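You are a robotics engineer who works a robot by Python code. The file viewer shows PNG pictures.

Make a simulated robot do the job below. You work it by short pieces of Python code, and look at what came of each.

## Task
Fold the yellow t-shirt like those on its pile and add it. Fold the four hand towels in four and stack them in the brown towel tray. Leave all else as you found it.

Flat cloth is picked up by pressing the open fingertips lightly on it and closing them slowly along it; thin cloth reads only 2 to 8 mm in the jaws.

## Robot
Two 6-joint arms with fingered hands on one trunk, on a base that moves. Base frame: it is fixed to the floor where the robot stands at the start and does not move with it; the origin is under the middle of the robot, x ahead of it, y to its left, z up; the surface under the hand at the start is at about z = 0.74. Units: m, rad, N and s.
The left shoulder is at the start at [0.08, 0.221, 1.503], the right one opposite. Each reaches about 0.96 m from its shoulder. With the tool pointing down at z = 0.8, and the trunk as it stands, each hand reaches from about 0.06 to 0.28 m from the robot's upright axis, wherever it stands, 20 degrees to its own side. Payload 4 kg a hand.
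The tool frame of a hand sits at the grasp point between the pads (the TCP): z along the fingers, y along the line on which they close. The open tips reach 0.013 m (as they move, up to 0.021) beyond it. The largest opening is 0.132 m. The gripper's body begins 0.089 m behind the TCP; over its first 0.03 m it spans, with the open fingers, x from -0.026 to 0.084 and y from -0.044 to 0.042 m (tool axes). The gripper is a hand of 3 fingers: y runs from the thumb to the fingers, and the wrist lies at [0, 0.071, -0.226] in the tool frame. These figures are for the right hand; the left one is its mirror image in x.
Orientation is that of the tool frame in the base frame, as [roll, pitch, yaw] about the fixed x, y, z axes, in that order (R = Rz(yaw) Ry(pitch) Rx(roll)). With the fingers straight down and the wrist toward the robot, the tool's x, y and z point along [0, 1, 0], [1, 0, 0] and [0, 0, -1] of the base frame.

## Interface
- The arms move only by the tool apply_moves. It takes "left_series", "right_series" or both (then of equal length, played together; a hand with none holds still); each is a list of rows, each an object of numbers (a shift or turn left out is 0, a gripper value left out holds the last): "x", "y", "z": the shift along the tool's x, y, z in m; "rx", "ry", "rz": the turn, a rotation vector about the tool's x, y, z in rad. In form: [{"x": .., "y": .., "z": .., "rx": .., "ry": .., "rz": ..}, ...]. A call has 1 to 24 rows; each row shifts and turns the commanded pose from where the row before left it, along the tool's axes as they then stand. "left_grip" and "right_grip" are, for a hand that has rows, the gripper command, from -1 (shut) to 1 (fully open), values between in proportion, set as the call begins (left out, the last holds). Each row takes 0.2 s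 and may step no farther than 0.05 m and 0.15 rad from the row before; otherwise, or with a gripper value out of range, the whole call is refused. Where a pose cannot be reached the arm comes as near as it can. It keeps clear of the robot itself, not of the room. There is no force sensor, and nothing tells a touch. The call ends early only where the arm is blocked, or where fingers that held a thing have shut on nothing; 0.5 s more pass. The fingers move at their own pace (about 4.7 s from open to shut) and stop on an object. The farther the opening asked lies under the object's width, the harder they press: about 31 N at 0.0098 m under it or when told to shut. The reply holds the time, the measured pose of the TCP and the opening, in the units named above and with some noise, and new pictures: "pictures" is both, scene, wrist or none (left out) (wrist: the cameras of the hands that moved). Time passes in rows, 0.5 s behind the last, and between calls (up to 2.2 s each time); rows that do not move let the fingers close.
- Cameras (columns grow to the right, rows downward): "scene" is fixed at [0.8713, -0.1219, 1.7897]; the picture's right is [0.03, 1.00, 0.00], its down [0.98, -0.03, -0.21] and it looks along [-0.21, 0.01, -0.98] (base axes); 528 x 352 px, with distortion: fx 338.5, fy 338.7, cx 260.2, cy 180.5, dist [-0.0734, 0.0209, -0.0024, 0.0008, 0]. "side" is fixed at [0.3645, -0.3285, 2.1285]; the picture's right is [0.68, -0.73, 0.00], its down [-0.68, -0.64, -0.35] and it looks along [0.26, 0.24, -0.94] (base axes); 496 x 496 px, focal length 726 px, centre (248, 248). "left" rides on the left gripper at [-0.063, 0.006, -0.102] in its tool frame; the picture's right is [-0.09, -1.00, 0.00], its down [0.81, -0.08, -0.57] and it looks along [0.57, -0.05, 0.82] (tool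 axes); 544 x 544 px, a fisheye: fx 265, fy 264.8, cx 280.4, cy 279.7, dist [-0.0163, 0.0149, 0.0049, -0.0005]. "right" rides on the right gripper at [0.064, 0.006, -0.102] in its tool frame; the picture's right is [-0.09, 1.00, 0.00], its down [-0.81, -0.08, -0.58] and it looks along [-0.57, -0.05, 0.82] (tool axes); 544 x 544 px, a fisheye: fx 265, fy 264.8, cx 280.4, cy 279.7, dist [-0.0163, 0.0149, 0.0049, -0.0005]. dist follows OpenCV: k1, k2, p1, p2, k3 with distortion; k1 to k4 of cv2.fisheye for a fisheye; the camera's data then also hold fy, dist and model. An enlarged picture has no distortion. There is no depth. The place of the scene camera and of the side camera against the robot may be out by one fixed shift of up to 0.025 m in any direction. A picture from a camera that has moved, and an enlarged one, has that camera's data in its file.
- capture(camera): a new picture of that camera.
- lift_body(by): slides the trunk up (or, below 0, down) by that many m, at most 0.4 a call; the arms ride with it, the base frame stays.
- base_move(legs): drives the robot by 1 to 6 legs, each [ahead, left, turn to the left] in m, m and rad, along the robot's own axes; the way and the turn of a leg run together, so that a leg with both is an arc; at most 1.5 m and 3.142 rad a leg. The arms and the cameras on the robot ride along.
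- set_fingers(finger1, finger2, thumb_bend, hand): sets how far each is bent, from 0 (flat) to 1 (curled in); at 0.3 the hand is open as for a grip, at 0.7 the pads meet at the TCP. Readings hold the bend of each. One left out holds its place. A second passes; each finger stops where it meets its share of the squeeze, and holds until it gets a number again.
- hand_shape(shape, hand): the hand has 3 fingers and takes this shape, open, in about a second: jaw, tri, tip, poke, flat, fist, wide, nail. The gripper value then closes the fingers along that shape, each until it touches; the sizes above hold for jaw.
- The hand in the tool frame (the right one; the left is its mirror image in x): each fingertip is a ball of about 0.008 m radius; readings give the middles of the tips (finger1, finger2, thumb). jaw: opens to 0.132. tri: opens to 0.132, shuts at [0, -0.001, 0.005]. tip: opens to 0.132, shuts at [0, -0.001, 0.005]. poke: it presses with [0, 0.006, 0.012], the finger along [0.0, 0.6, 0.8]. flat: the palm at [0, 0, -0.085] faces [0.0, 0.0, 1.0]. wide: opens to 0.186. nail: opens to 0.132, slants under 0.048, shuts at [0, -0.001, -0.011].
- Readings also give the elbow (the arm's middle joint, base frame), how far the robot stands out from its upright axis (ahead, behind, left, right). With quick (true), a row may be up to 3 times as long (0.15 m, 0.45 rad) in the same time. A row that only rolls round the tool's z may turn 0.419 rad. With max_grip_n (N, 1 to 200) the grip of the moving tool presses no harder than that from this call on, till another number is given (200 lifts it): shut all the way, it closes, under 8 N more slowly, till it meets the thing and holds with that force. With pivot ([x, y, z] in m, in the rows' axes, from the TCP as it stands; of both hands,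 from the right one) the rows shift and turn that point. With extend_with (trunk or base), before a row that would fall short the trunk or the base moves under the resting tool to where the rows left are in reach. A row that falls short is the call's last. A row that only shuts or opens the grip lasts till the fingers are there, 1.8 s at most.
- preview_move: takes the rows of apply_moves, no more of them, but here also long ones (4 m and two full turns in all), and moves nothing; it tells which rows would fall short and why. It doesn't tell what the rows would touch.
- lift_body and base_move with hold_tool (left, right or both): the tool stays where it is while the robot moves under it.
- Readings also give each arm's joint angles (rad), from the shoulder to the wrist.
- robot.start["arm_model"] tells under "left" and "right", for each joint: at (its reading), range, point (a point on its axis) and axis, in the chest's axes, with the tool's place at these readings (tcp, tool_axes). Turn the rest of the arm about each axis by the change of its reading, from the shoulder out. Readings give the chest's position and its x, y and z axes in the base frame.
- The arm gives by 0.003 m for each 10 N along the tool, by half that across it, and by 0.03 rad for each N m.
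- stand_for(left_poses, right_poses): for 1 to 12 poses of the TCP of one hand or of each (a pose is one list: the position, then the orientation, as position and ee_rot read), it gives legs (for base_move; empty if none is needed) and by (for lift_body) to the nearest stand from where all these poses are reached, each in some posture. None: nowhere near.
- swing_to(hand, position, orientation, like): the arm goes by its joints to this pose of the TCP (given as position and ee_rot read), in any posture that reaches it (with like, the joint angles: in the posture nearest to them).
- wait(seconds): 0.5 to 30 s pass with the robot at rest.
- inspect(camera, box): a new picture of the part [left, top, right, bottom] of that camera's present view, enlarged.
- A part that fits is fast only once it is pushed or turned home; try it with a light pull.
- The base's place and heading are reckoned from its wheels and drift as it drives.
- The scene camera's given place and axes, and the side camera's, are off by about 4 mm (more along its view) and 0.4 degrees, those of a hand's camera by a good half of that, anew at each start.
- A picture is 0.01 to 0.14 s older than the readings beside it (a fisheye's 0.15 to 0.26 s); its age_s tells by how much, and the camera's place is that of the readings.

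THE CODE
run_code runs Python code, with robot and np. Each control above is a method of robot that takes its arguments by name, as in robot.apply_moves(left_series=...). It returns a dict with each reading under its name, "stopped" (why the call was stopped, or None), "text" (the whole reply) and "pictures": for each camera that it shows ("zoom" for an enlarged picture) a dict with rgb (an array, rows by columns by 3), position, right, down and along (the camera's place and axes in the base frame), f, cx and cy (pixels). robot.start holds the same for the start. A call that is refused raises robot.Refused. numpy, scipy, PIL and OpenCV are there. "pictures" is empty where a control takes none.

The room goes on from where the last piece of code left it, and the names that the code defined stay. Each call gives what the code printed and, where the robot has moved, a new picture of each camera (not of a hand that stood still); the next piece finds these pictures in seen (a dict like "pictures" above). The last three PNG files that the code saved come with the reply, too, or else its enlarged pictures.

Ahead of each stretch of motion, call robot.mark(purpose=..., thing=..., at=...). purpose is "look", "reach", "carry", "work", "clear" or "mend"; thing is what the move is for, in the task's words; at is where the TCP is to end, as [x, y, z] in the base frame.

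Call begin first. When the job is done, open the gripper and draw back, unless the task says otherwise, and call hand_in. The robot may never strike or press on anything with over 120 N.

Request:
begin()

```text
The code runs in /workdir/runs/start0.
clock: 0.0
left_position: [0.5668, 0.0189, 0.8832]
left_ee_rot: [-3.14, -0.002, 1.571]
left_width: 0.1319
left_shape: jaw
left_bend: [0.3, 0.3, 0.3]
left_fingertips: [[-0.0118, 0.074, 0.0045], [0.0114, 0.0741, 0.0053], [0.0003, -0.0755, 0.0042]]
left_joint angles: [-0.347, 0.703, 0.0, 0.588, 0.237, -1.948, 0.36]
left_elbow: [0.335, 0.128, 1.242]
right_position: [0.5394, -0.408, 0.8659]
right_ee_rot: [-3.14, -0.002, 1.571]
right_width: 0.1319
right_shape: jaw
right_bend: [0.3, 0.3, 0.3]
right_fingertips: [[0.0122, 0.0743, 0.0042], [-0.012, 0.074, 0.0051], [0.0, -0.0755, 0.0039]]
right_joint angles: [0.34, 0.569, 0.0, 0.775, -0.237, -2.0, -0.365]
right_elbow: [0.301, -0.299, 1.208]
trunk travel left (down, up): [-0.756, 0.084]
robot x, y, heading: [-0.0001, -0.0006, 0.001]
stands out: [0.7, 0.29, 0.31, 0.46]
chest position: [0.005, -0.0016, 1.5033]
chest axes: [[1.0, 0.0, -0.0033], [0.0, 1.0, 0.0011], [0.0033, -0.0011, 1.0]]
at 0 s; pictures: scene, right, left, side
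```

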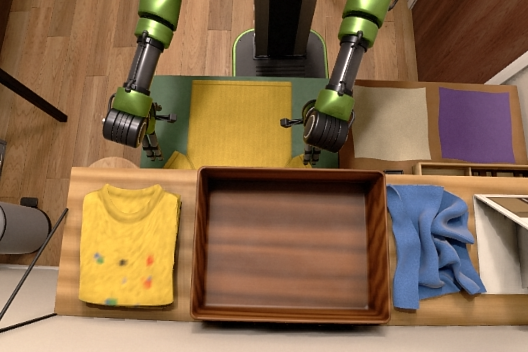

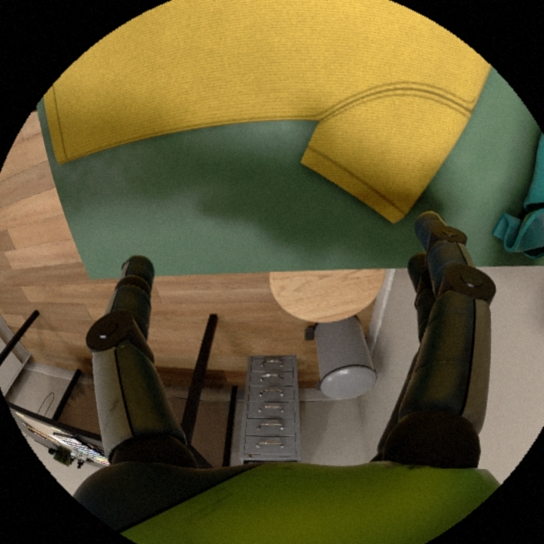

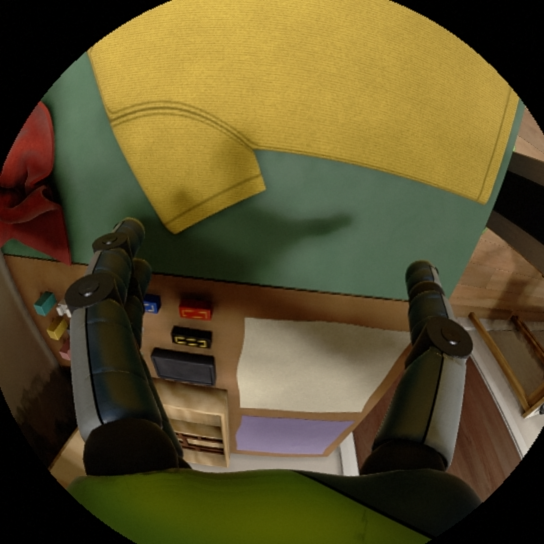

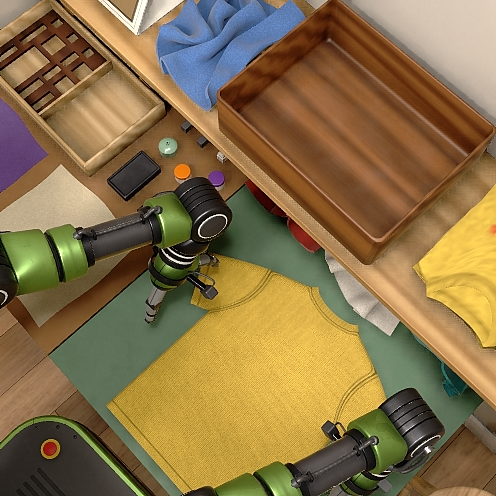

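```python
import numpy as np, cv2, json
from PIL import Image
print(robot.start.keys())
for k,v in robot.start['pictures'].items():
    print(k,{kk:(vv if kk!='rgb' else vv.shape) for kk,vv in v.items()})
print(robot.start['arm_model'])
def save(name, rgb, s=1):
    im=Image.fromarray(rgb)
    if s!=1: im=im.resize((int(im.width*s),int(im.height*s)),Image.LANCZOS)
    im.save(name)
save('scene.png',robot.start['pictures']['scene']['rgb'],2.5)
save('side.png',robot.start['pictures']['side']['rgb'],2.2)
```

```text
dict_keys(['stopped', 'text', 'clock', 'left_position', 'left_ee_rot', 'left_width', 'left_shape', 'left_bend', 'left_fingertips', 'left_joint angles', 'left_elbow', 'right_position', 'right_ee_rot', 'right_width', 'right_shape', 'right_bend', 'right_fingertips', 'right_joint angles', 'right_elbow', 'trunk travel left (down, up)', 'robot x, y, heading', 'stands out', 'chest position', 'chest axes', 'pictures', 'arm_model'])
scene {'position': array([ 0.8713, -0.1219,  1.7897]), 'right': array([0.0347, 0.9994, 0.    ]), 'down': array([ 0.9774, -0.0339, -0.2086]), 'along': array([-0.2084,  0.0072, -0.978 ]), 'f': 338.5, 'cx': 260.2, 'cy': 180.5, 'fy': 338.7, 'dist': array([-0.0734,  0.0209, -0.0024,  0.0008,  0.    ]), 'model': 'radial', 'age_s': 0.109, 'rgb': (352, 528, 3)}
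right {'position': array([ 0.5453, -0.3446,  0.9678]), 'right': array([ 9.957e-01, -9.280e-02, -9.000e-04]), 'down': array([-0.0755, -0.8151,  0.5744]), 'along': array([-0.0541, -0.5719, -0.8186]), 'f': 265.0, 'cx': 280.4, 'cy': 279.7, 'fy': 264.8, 'dist': array([-0.0163,  0.0149,  0.0049, -0.0005]), 'model': 'fisheye', 'age_s': 0.224, 'rgb': (544, 544, 3)}
left {'position': array([ 0.573 , -0.0449,  0.9857]), 'right': array([-0.9957, -0.0931,  0.0016]), 'down': array([-0.0752,  0.8138,  0.5762]), 'along': array([-0.055 ,  0.5735, -0.8173]), 'f': 265.0, 'cx': 280.4, 'cy': 279.7, 'fy': 264.8, 'dist': array([-0.0163,  0.0149,  0.0049, -0.0005]), 'model': 'fisheye', 'age_s': 0.212, 'rgb': (544, 544, 3)}
side {'position': array([ 0.3645, -0.3285,  2.1285]), 'right': array([ 0.6844, -0.7291,  0.    ]), 'down': array([-0.683 , -0.6411, -0.35  ]), 'along': array([ 0.2552,  0.2395, -0.9368]), 'f': 725.9, 'cx': 248.0, 'cy': 248.0, 'age_s': 0.129, 'rgb': (496, 496, 3)}
{'left': {'at': [-0.34802, 0.70267, 0.0, 0.58853, 0.23754, -1.94761, 0.36041], 'range': [[-1.8675, 1.8675], [-1.15192, 2.16421], [0.0, 0.0], [0.03491, 2.56563], [-2.86234, 2.86234], [-2.00713, 2.00713], [-3.00197, 3.00197]], 'point': [[0.0747, 0.2226, 0.1038], [0.0751, 0.2224, 0.0002], [0.1437, 0.1976, -0.0855], [0.3309, 0.1297, -0.2606], [0.4202, 0.0973, -0.3269], [0.6305, 0.021, -0.3903], [0.5858, 0.0209, -0.4442]], 'axis': [[-0.0033, 0.0011, 1.0], [-0.341, -0.9401, -0.0001], [0.0, 0.0, 0.0], [-0.341, -0.9401, -0.0001], [-0.9045, 0.328, 0.2727], [-0.2711, -0.9356, 0.2264], [0.6391, 0.0009, 0.7691]], 'slides': [False, False, False, False, False, False, False], 'tcp': [0.5609, 0.0208, -0.6163], 'tool_axes': [[-0.0002, 1.0, -0.0011], [1.0, 0.0002, 0.0048], [0.0048, -0.0011, -1.0]]}, 'right': {'at': [0.33982, 0.5688,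 0.0, 0.7751, -0.23719, -2.00015, -0.36512], 'range': [[-1.8675, 1.8675], [-1.15192, 2.16421], [0.0, 0.0], [0.03491, 2.56563], [-2.86234, 2.86234], [-2.00713, 2.00713], [-3.00197, 3.00197]], 'point': [[0.0747, -0.2191, 0.1042], [0.075, -0.2192, 0.0006], [0.1325, -0.2395, -0.0939], [0.2966, -0.2975, -0.2941], [0.3893, -0.3303, -0.3553], [0.6031, -0.4059, -0.4068], [0.5584, -0.4059, -0.4607]], 'axis': [[0.0033, -0.0011, -1.0], [-0.3333, -0.9428, -0.0001], [0.0, 0.0, 0.0], [-0.3333, -0.9428, -0.0001], [0.9194, -0.325, -0.2216], [-0.2749, -0.9338, 0.2291], [-0.6386, -0.0008, -0.7695]], 'slides': [False, False, False, False, False, False, False], 'tcp': [0.5336, -0.4061, -0.6328], 'tool_axes': [[0.0001, 1.0, -0.0012], [1.0, -0.0001, 0.0054], [0.0054, -0.0012, -1.0]]}}
at 0 s; pictures: scene.png, side.png
```

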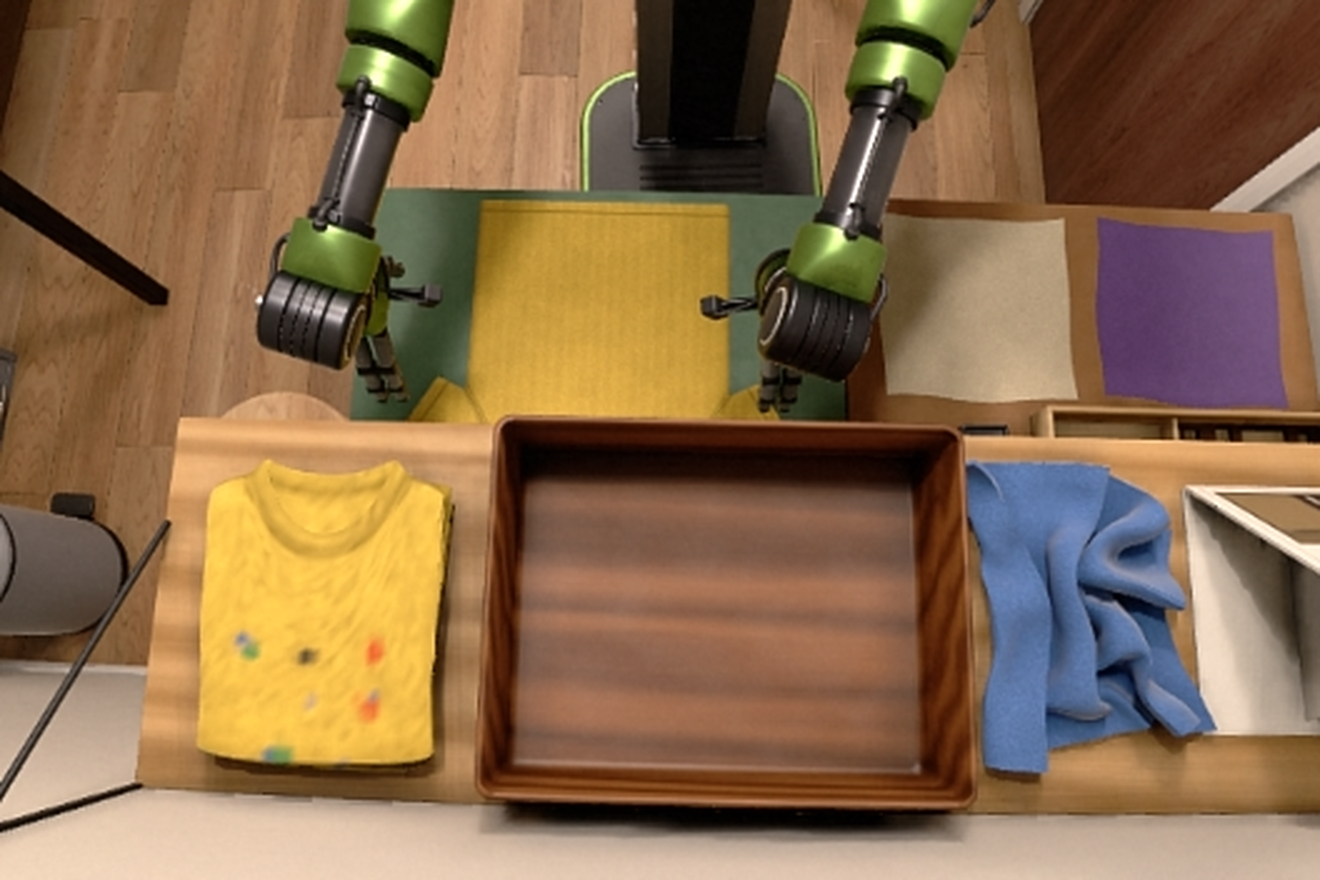

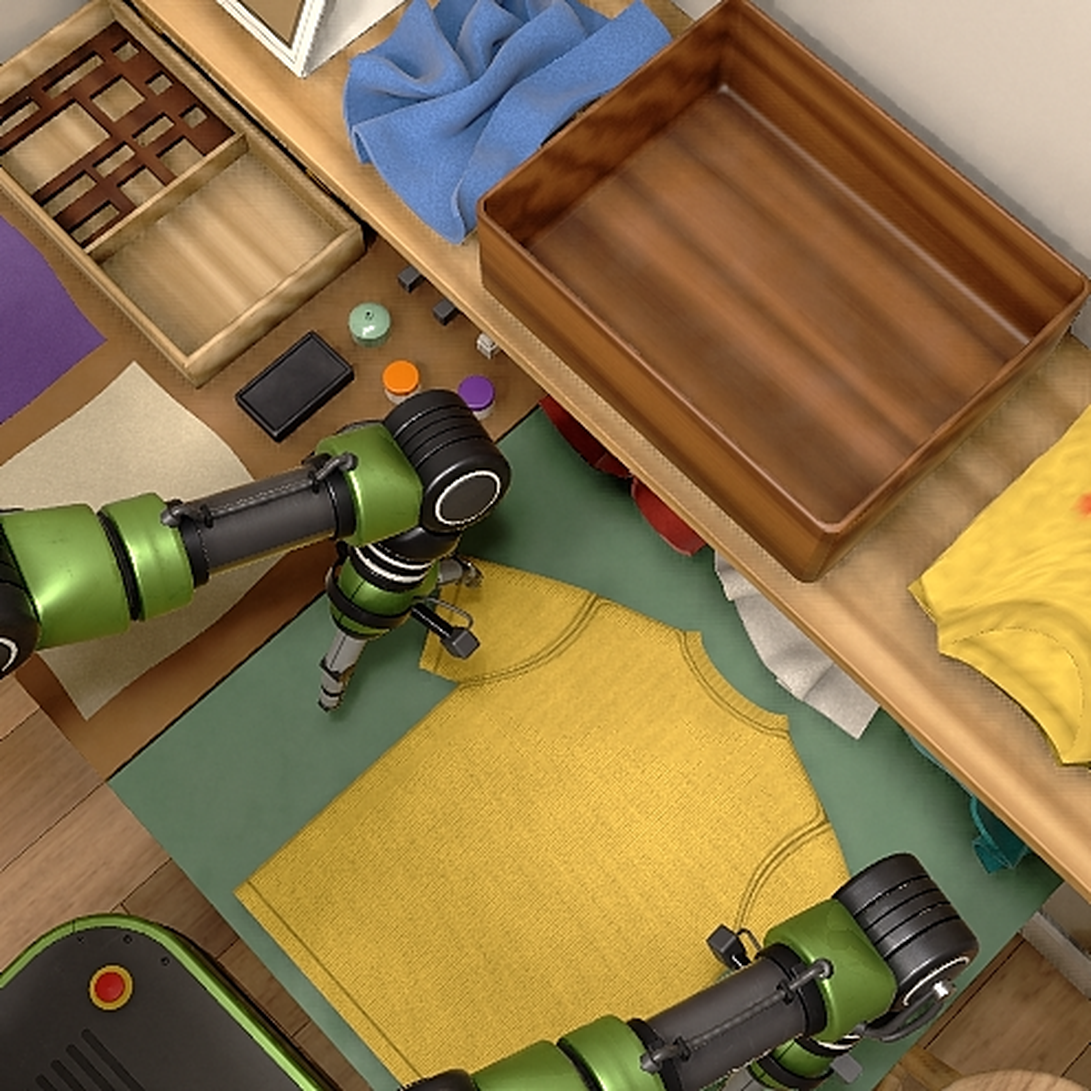

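```python
def insp(cam, box, name=None):
    r=robot.inspect(camera=cam, box=box)
    p=r['pictures']['zoom']
    if name: save(name,p['rgb'])
    return p
p=insp('scene',[340,70,528,190],'a.png'); print({k:(v if k!='rgb' else v.shape) for k,v in p.items()})
p=insp('scene',[370,170,510,320],'b.png')
p=insp('side',[230,160,496,426],'c.png')
```

```text
{'position': array([ 0.8713, -0.1219,  1.7897]), 'right': array([0.0347, 0.9994, 0.    ]), 'down': array([ 0.9774, -0.0339, -0.2086]), 'along': array([-0.2084,  0.0072, -0.978 ]), 'f': 897.0, 'cx': -212.3, 'cy': 314.9, 'age_s': 0.109, 'rgb': (354, 528, 3)}
at 0 s; pictures: a.png, b.png, c.png
```

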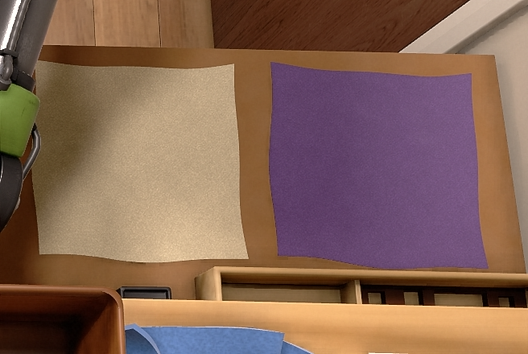

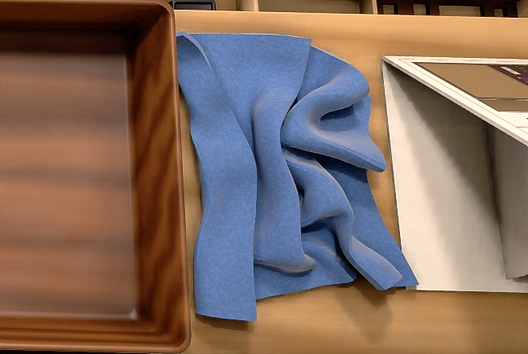

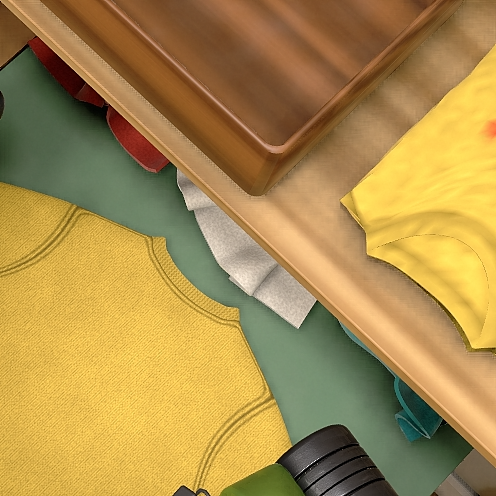

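```python
p=insp('left',[0,60,220,330],'a.png'); print({k:(v if k!='rgb' else v.shape) for k,v in p.items()})
p=insp('right',[400,60,544,330],'b.png')
p=insp('left',[130,270,460,490],'c.png')
```

```text
{'position': array([ 0.573 , -0.0449,  0.9857]), 'right': array([-0.9957, -0.0931,  0.0016]), 'down': array([-0.0752,  0.8138,  0.5762]), 'along': array([-0.055 ,  0.5735, -0.8173]), 'f': 220.7, 'cx': 473.0, 'cy': 473.0, 'age_s': 0.212, 'rgb': (544, 544, 3)}
at 0 s; pictures: a.png, b.png, c.png
```

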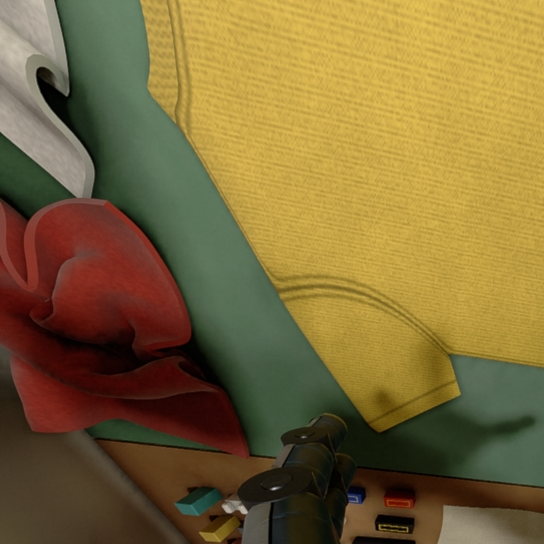

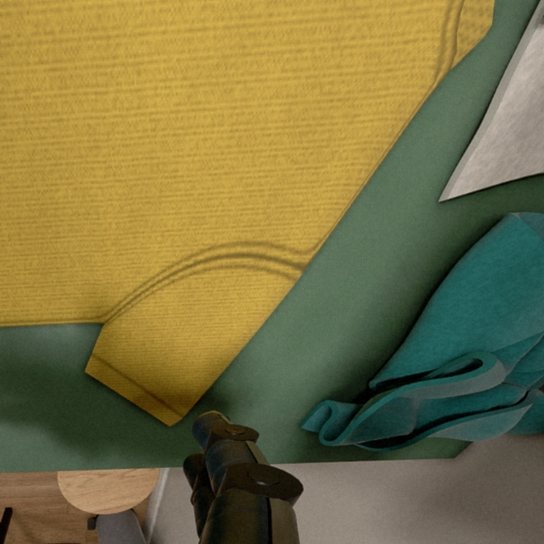

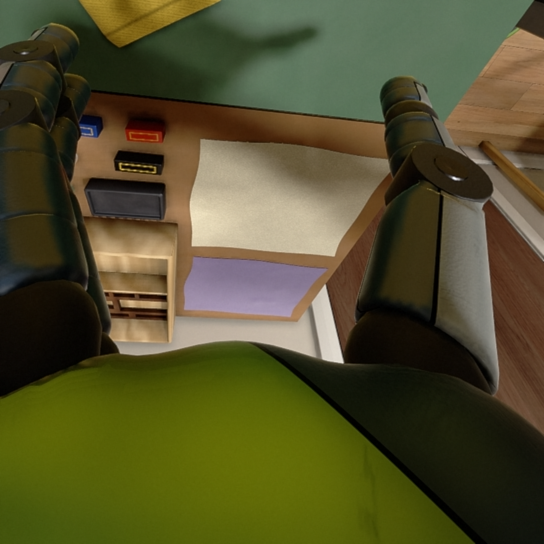

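```python
def ray(p,u,v):
    x=(u-p['cx'])/p['f']; y=(v-p['cy'])/p.get('fy',p['f'])
    m=p.get('model')
    if m=='radial':
        pt=cv2.undistortPoints(np.array([[[x,y]]],float),np.eye(3),np.array(p['dist'],float))[0,0]
        d=np.array([pt[0],pt[1],1.])
    elif m=='fisheye':
        td=np.hypot(x,y); k=p['dist']; t=td
        for _ in range(20):
            g=t*(1+k[0]*t**2+k[1]*t**4+k[2]*t**6+k[3]*t**8)-td
            dg=1+3*k[0]*t**2+5*k[1]*t**4+7*k[2]*t**6+9*k[3]*t**8
            t-=g/dg
        d=np.array([np.sin(t)*x/max(td,1e-9),np.sin(t)*y/max(td,1e-9),np.cos(t)])
    else: d=np.array([x,y,1.])
    w=d[0]*np.array(p['right'])+d[1]*np.array(p['down'])+d[2]*np.array(p['along'])
    return np.array(p['position'],float),w/np.linalg.norm(w)
def onz(p,u,v,z):
    o,d=ray(p,u,v); return o+d*(z-o[2])/d[2]
def proj(p,P):
    P=np.atleast_2d(np.array(P,float))-np.array(p['position'])
    X=P@np.array(p['right']);Y=P@np.array(p['down']);Z=P@np.array(p['along'])
    m=p.get('model')
    if m=='fisheye':
        r=np.hypot(X,Y); t=np.arctan2(r,Z);k=p['dist']
        td=t*(1+k[0]*t**2+k[1]*t**4+k[2]*t**6+k[3]*t**8)
        x=td*X/np.maximum(r,1e-9);y=td*Y/np.maximum(r,1e-9)
    else:
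        x=X/Z;y=Y/Z
        if m=='radial':
            k1,k2,p1,p2,k3=p['dist'];r2=x*x+y*y;f=1+k1*r2+k2*r2**2+k3*r2**3
            x,y=x*f+2*p1*x*y+p2*(r2+2*x*x),y*f+p1*(r2+2*y*y)+2*p2*x*y
    return np.stack([x*p['f']+p['cx'],y*p.get('fy',p['f'])+p['cy']],1)
def tri(*obs):
    A=np.zeros((3,3));b=np.zeros(3);R=[]
    for p,u,v in obs:
        o,d=ray(p,u,v);M=np.eye(3)-np.outer(d,d);A+=M;b+=M@o;R.append((o,M))
    X=np.linalg.solve(A,b)
    return X,[float(np.linalg.norm(M@(X-o))) for o,M in R]
def ortho(p,z,x0,x1,y0,y1,res=0.001,grid=0.05,name=None):
    # top view: up = +x (ahead), right = -y
    xs=np.arange(x1,x0,-res);ys=np.arange(y1,y0,-res)
    XX,YY=np.meshgrid(xs,ys,indexing='ij')
    P=np.stack([XX.ravel(),YY.ravel(),np.full(XX.size,z)],1)
    uv=proj(p,P).astype(np.float32)
    bad=((P-np.array(p['position']))@np.array(p['along']))<=(-0.05 if p.get('model')=='fisheye' else 0)
    uv[bad]=-10
    im=cv2.remap(p['rgb'],uv[:,0].reshape(XX.shape),uv[:,1].reshape(XX.shape),cv2.INTER_CUBIC)
    if grid:
        ov=im.copy()
        for g in np.arange(np.ceil(x0/grid)*grid,x1,grid):
            r=int(round((x1-g)/res));cv2.line(ov,(0,r),(im.shape[1],r),(255,255,255),1)
        for g in np.arange(np.ceil(y0/grid)*grid,y1,grid):
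            c=int(round((y1-g)/res));cv2.line(ov,(c,0),(c,im.shape[0]),(255,255,255),1)
        im=cv2.addWeighted(im,0.72,ov,0.28,0)
        for g in np.arange(np.ceil(x0/grid)*grid,x1,grid):
            r=int(round((x1-g)/res));cv2.putText(im,'%.2f'%g,(2,r-2),0,0.4,(0,255,255),1)
        for g in np.arange(np.ceil(y0/grid)*grid,y1,grid):
            c=int(round((y1-g)/res));cv2.putText(im,'%.2f'%g,(c+2,12),0,0.38,(0,255,255),1)
    if name: Image.fromarray(im).save(name)
    return im
np.set_printoptions(precision=4,suppress=True)
S0=robot.start['pictures']
p=insp('side',[0,130,120,250],'a.png')
p=insp('side',[150,0,300,130],'b.png')
p=insp('scene',[60,160,210,330],'c.png')
```

```text
at 0 s; pictures: a.png, b.png, c.png
```

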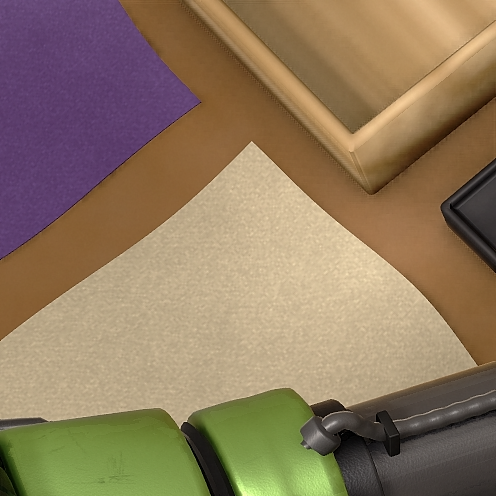

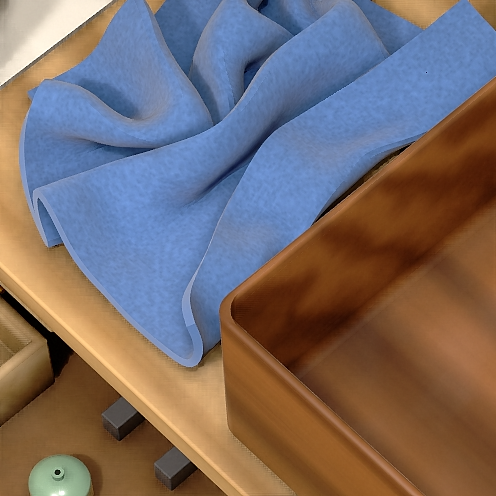

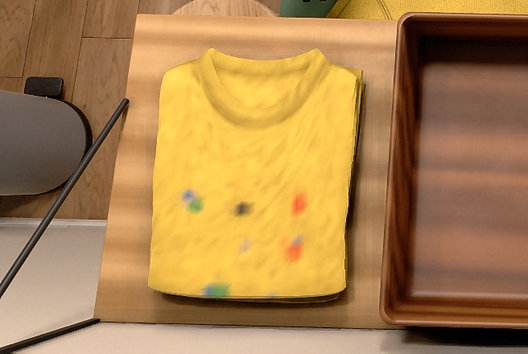

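```python
sc=S0['scene'];sd=S0['side']
def T(a,b): 
    X,e=tri((sc,a[0]/2.5,a[1]/2.5),(sd,b[0]/2.2,b[1]/2.2)); return X,np.round(e,4)
print('tray near-left rim',T((962,430),(482,205)))
print('tray near-right rim',T((497,418),(828,530)))
print('tray far-left rim',T((975,803),(738,-5)))
print('tray far-right rim',T((478,797),(1095,285)))
print('tray floor far-left',T((919,770),(722,88)))
print('tray floor far-right',T((514,768),(1022,345)))
print('shirt hem left',T((728,205),(234,892)))
print('beige corner',T((1077,399),(135,362)))
print('beige corner2',T((887,392),(252,480)))
print('purple',T((1105,396),(105,341)))
print('pile shoulder',T((450,488),(910,586)))
print('pile collar',T((398,461),(940,652)))
print('pile collar2',T((267,461),(1066,763)))
print('blue corner',T((1042,772),(640,0)), T((985,767),(672,42)))
print('mat corner', onz(sd,107/2.2,780/2.2,0.74))
ortho(sd,0.74,0.2,1.05,-0.6,0.3,res=0.001,name='a.png')
ortho(sc,0.74,0.2,0.7,-0.6,0.9,res=0.00125,name='b.png')
```

```text
tray near-left rim (array([0.7481, 0.0893, 1.2435]), array([0.0016, 0.0016]))
tray near-right rim (array([ 0.7282, -0.2186,  1.243 ]), array([0.001, 0.001]))
tray far-left rim (array([0.9844, 0.0745, 1.2457]), array([0.0001, 0.0001]))
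tray far-right rim (array([ 0.9703, -0.2334,  1.242 ]), array([0.0014, 0.0014]))
tray floor far-left (array([0.9783, 0.0698, 1.1534]), array([0.0011, 0.0011]))
tray floor far-right (array([ 0.9637, -0.2201,  1.1519]), array([0.0046, 0.0046]))
shirt hem left (array([ 0.3288, -0.0026,  0.7748]), array([0.0014, 0.0014]))
beige corner (array([0.6044, 0.4323, 0.7651]), array([0.0005, 0.0005]))
beige corner2 (array([0.593 , 0.2004, 0.8291]), array([0.0327, 0.0327]))
purple (array([0.6005, 0.4726, 0.7606]), array([0.0006, 0.0006]))
pile shoulder (array([ 0.7629, -0.2693,  1.1703]), array([0.0018, 0.0018]))
pile collar (array([ 0.7413, -0.3097,  1.17  ]), array([0.0024, 0.0024]))
pile collar2 (array([ 0.7381, -0.4099,  1.1708]), array([0.0019, 0.0019]))
blue corner (array([0.9806, 0.1524, 1.1762]), array([0.0029, 0.0029])) (array([0.9768, 0.1165, 1.164 ]), array([0.0029, 0.0029]))
mat corner [0.3181 0.1572 0.74  ]
at 0 s; pictures: a.png, b.png
```

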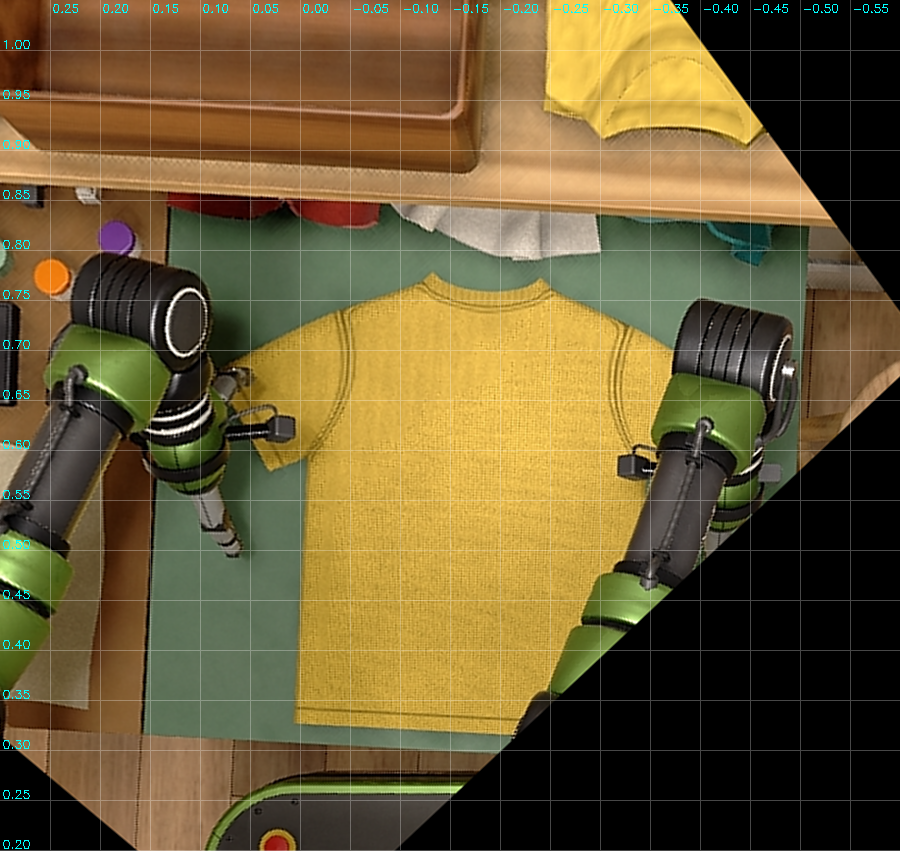

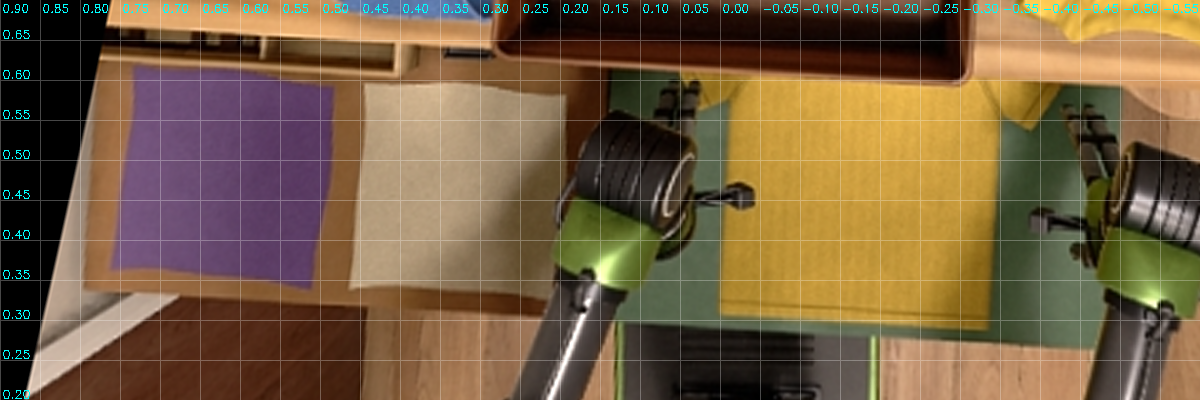

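```python
ZL=insp('left',[0,0,544,300],'a.png'); print({k:(v if k!='rgb' else v.shape) for k,v in ZL.items()})
ZR=insp('right',[0,0,544,300],'b.png'); print({k:(v if k!='rgb' else v.shape) for k,v in ZR.items()})
a=ortho(S0['left'],0.742,0.2,1.05,-0.6,0.3,res=0.001)
b=ortho(S0['right'],0.742,0.2,1.05,-0.6,0.3,res=0.001)
Image.fromarray(np.hstack([a,b])).save('c.png')
```

```text
{'position': array([ 0.573 , -0.0449,  0.9857]), 'right': array([-0.9957, -0.0931,  0.0016]), 'down': array([-0.0752,  0.8138,  0.5762]), 'along': array([-0.055 ,  0.5735, -0.8173]), 'f': 126.9, 'cx': 271.8, 'cy': 271.8, 'age_s': 0.212, 'rgb': (544, 544, 3)}
{'position': array([ 0.5453, -0.3446,  0.9678]), 'right': array([ 0.9957, -0.0928, -0.0009]), 'down': array([-0.0755, -0.8151,  0.5744]), 'along': array([-0.0541, -0.5719, -0.8186]), 'f': 126.9, 'cx': 271.8, 'cy': 271.8, 'age_s': 0.224, 'rgb': (544, 544, 3)}
at 0 s; pictures: a.png, b.png, c.png
```

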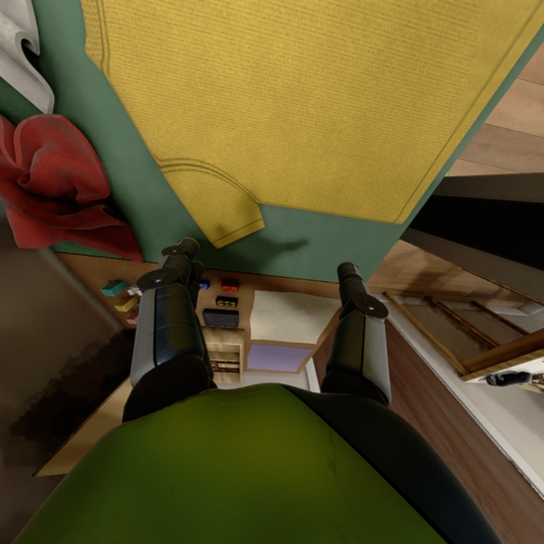

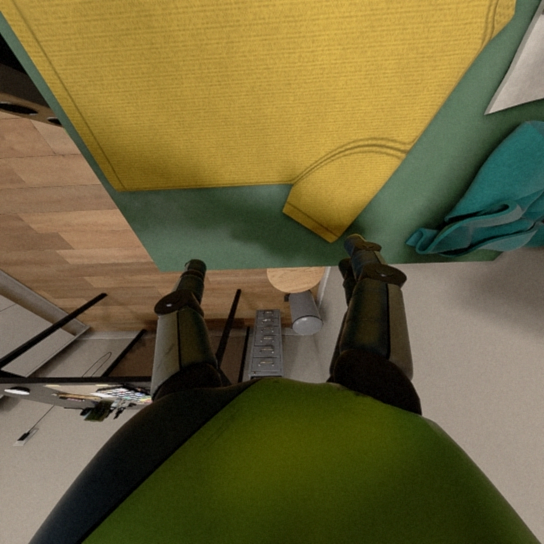

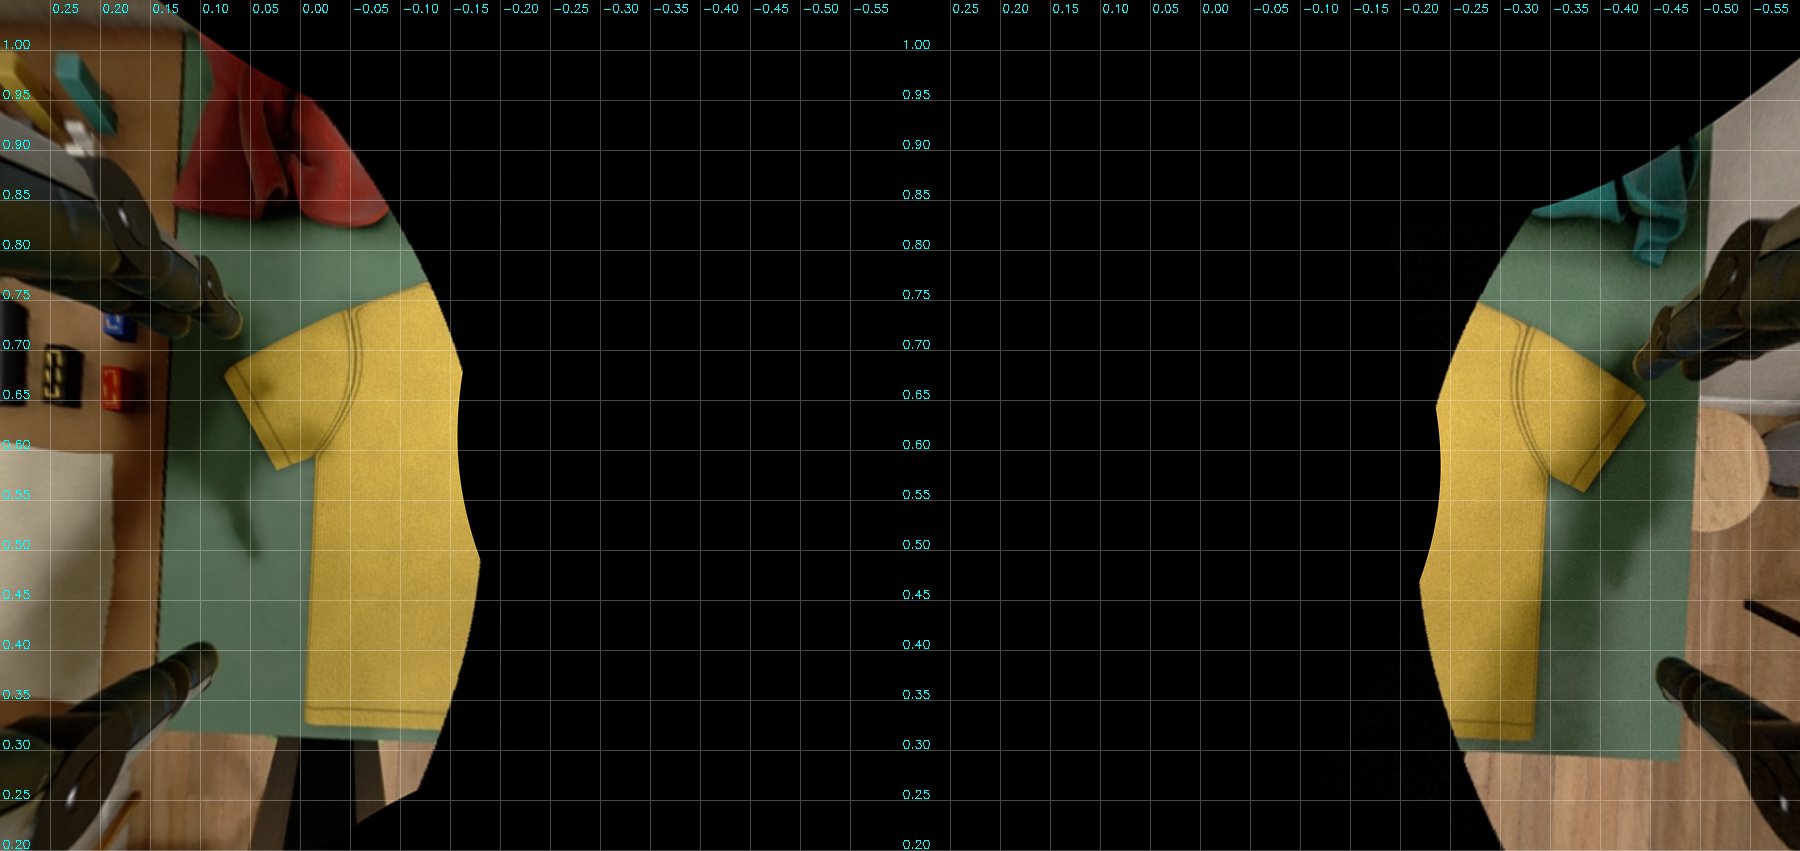

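```python
from scipy.spatial.transform import Rotation as Rot
def Rm(rpy): return Rot.from_euler('xyz',rpy).as_matrix()
st=robot.start
tips={}
for h in ['left','right']:
    R=Rm(st[h+'_ee_rot']);p0=np.array(st[h+'_position'])
    tips[h]=[p0+R@np.array(t) for t in st[h+'_fingertips']]
print(tips)
feat={'hemL':[0.326,-0.004,0.742],'hemR':[0.309,-0.331,0.742],'slvL':[0.581,0.024,0.742],'slvR':[0.558,-0.383,0.742],
 'colL':[0.775,-0.135,0.742],'colR':[0.77,-0.25,0.742],'thL':tips['left'][2],'f2R':tips['right'][1],'matL':[0.318,0.145,0.742],'matR':[0.29,-0.48,0.742],'beige':[0.6,0.43,0.742],'white':[0.798,-0.308,0.742]}
def crop(cam,P,half,base=None):
    b=base or robot.capture(camera=cam)['pictures'][cam]
    u,v=proj(b,P)[0]
    H,W=b['rgb'].shape[:2]
    if not(0<=u<W and 0<=v<H): return None
    box=[int(max(0,u-half)),int(max(0,v-half)),int(min(W,u+half)),int(min(H,v+half))]
    return robot.inspect(camera=cam,box=box)['pictures']['zoom']
def tile(ps,names,n=4,sz=400):
    ims=[]
    for p,nm in zip(ps,names):
        im=np.zeros((sz,sz,3),np.uint8)
        r=p['rgb'];s=sz/max(r.shape[:2]);p['s']=s
        r=cv2.resize(r,None,fx=s,fy=s,interpolation=cv2.INTER_AREA);im[:r.shape[0],:r.shape[1]]=r[:sz,:sz]
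        cv2.putText(im,nm,(4,16),0,0.55,(0,255,255),1);im[-1]=0;im[:,-1]=0
        ims.append(im)
    while len(ims)%n: ims.append(np.zeros((sz,sz,3),np.uint8))
    return np.vstack([np.hstack(ims[i:i+n]) for i in range(0,len(ims),n)])
C={}
for cam,names,half,fn in [('side',['hemL','slvL','colL','colR','thL','matL','beige','white'],30,'a.png'),('scene',['hemL','hemR','slvR','f2R','matR','beige','matL','slvL'],25,'b.png')]:
    ps=[crop(cam,feat[n],half,S0[cam]) for n in names]
    C[cam]=dict(zip(names,ps))
    Image.fromarray(tile(ps,names)).save(fn)
names=[('left','hemL'),('left','slvL'),('left','colL'),('left','beige'),('right','hemR'),('right','slvR'),('right','matR'),('right','white')]
ps=[crop(c,feat[n],40,S0[c]) for c,n in names]
print([p is None for p in ps])
ok=[(p,n) for p,n in zip(ps,names) if p is not None]
for p,n in ok: C.setdefault(n[0],{})[n[1]]=p
Image.fromarray(tile([o[0] for o in ok],[o[1][0]+' '+o[1][1] for o in ok])).save('c.png')
```

```text
{'left': [array([0.6408, 0.0071, 0.8786]), array([0.6409, 0.0303, 0.8778]), array([0.4913, 0.0192, 0.8791])], 'right': [array([ 0.6137, -0.3958,  0.8616]), array([ 0.6134, -0.42  ,  0.8607]), array([ 0.4639, -0.408 ,  0.8621])]}
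[False, False, False, False, False, False, False, False]
at 0 s; pictures: a.png, b.png, c.png
```

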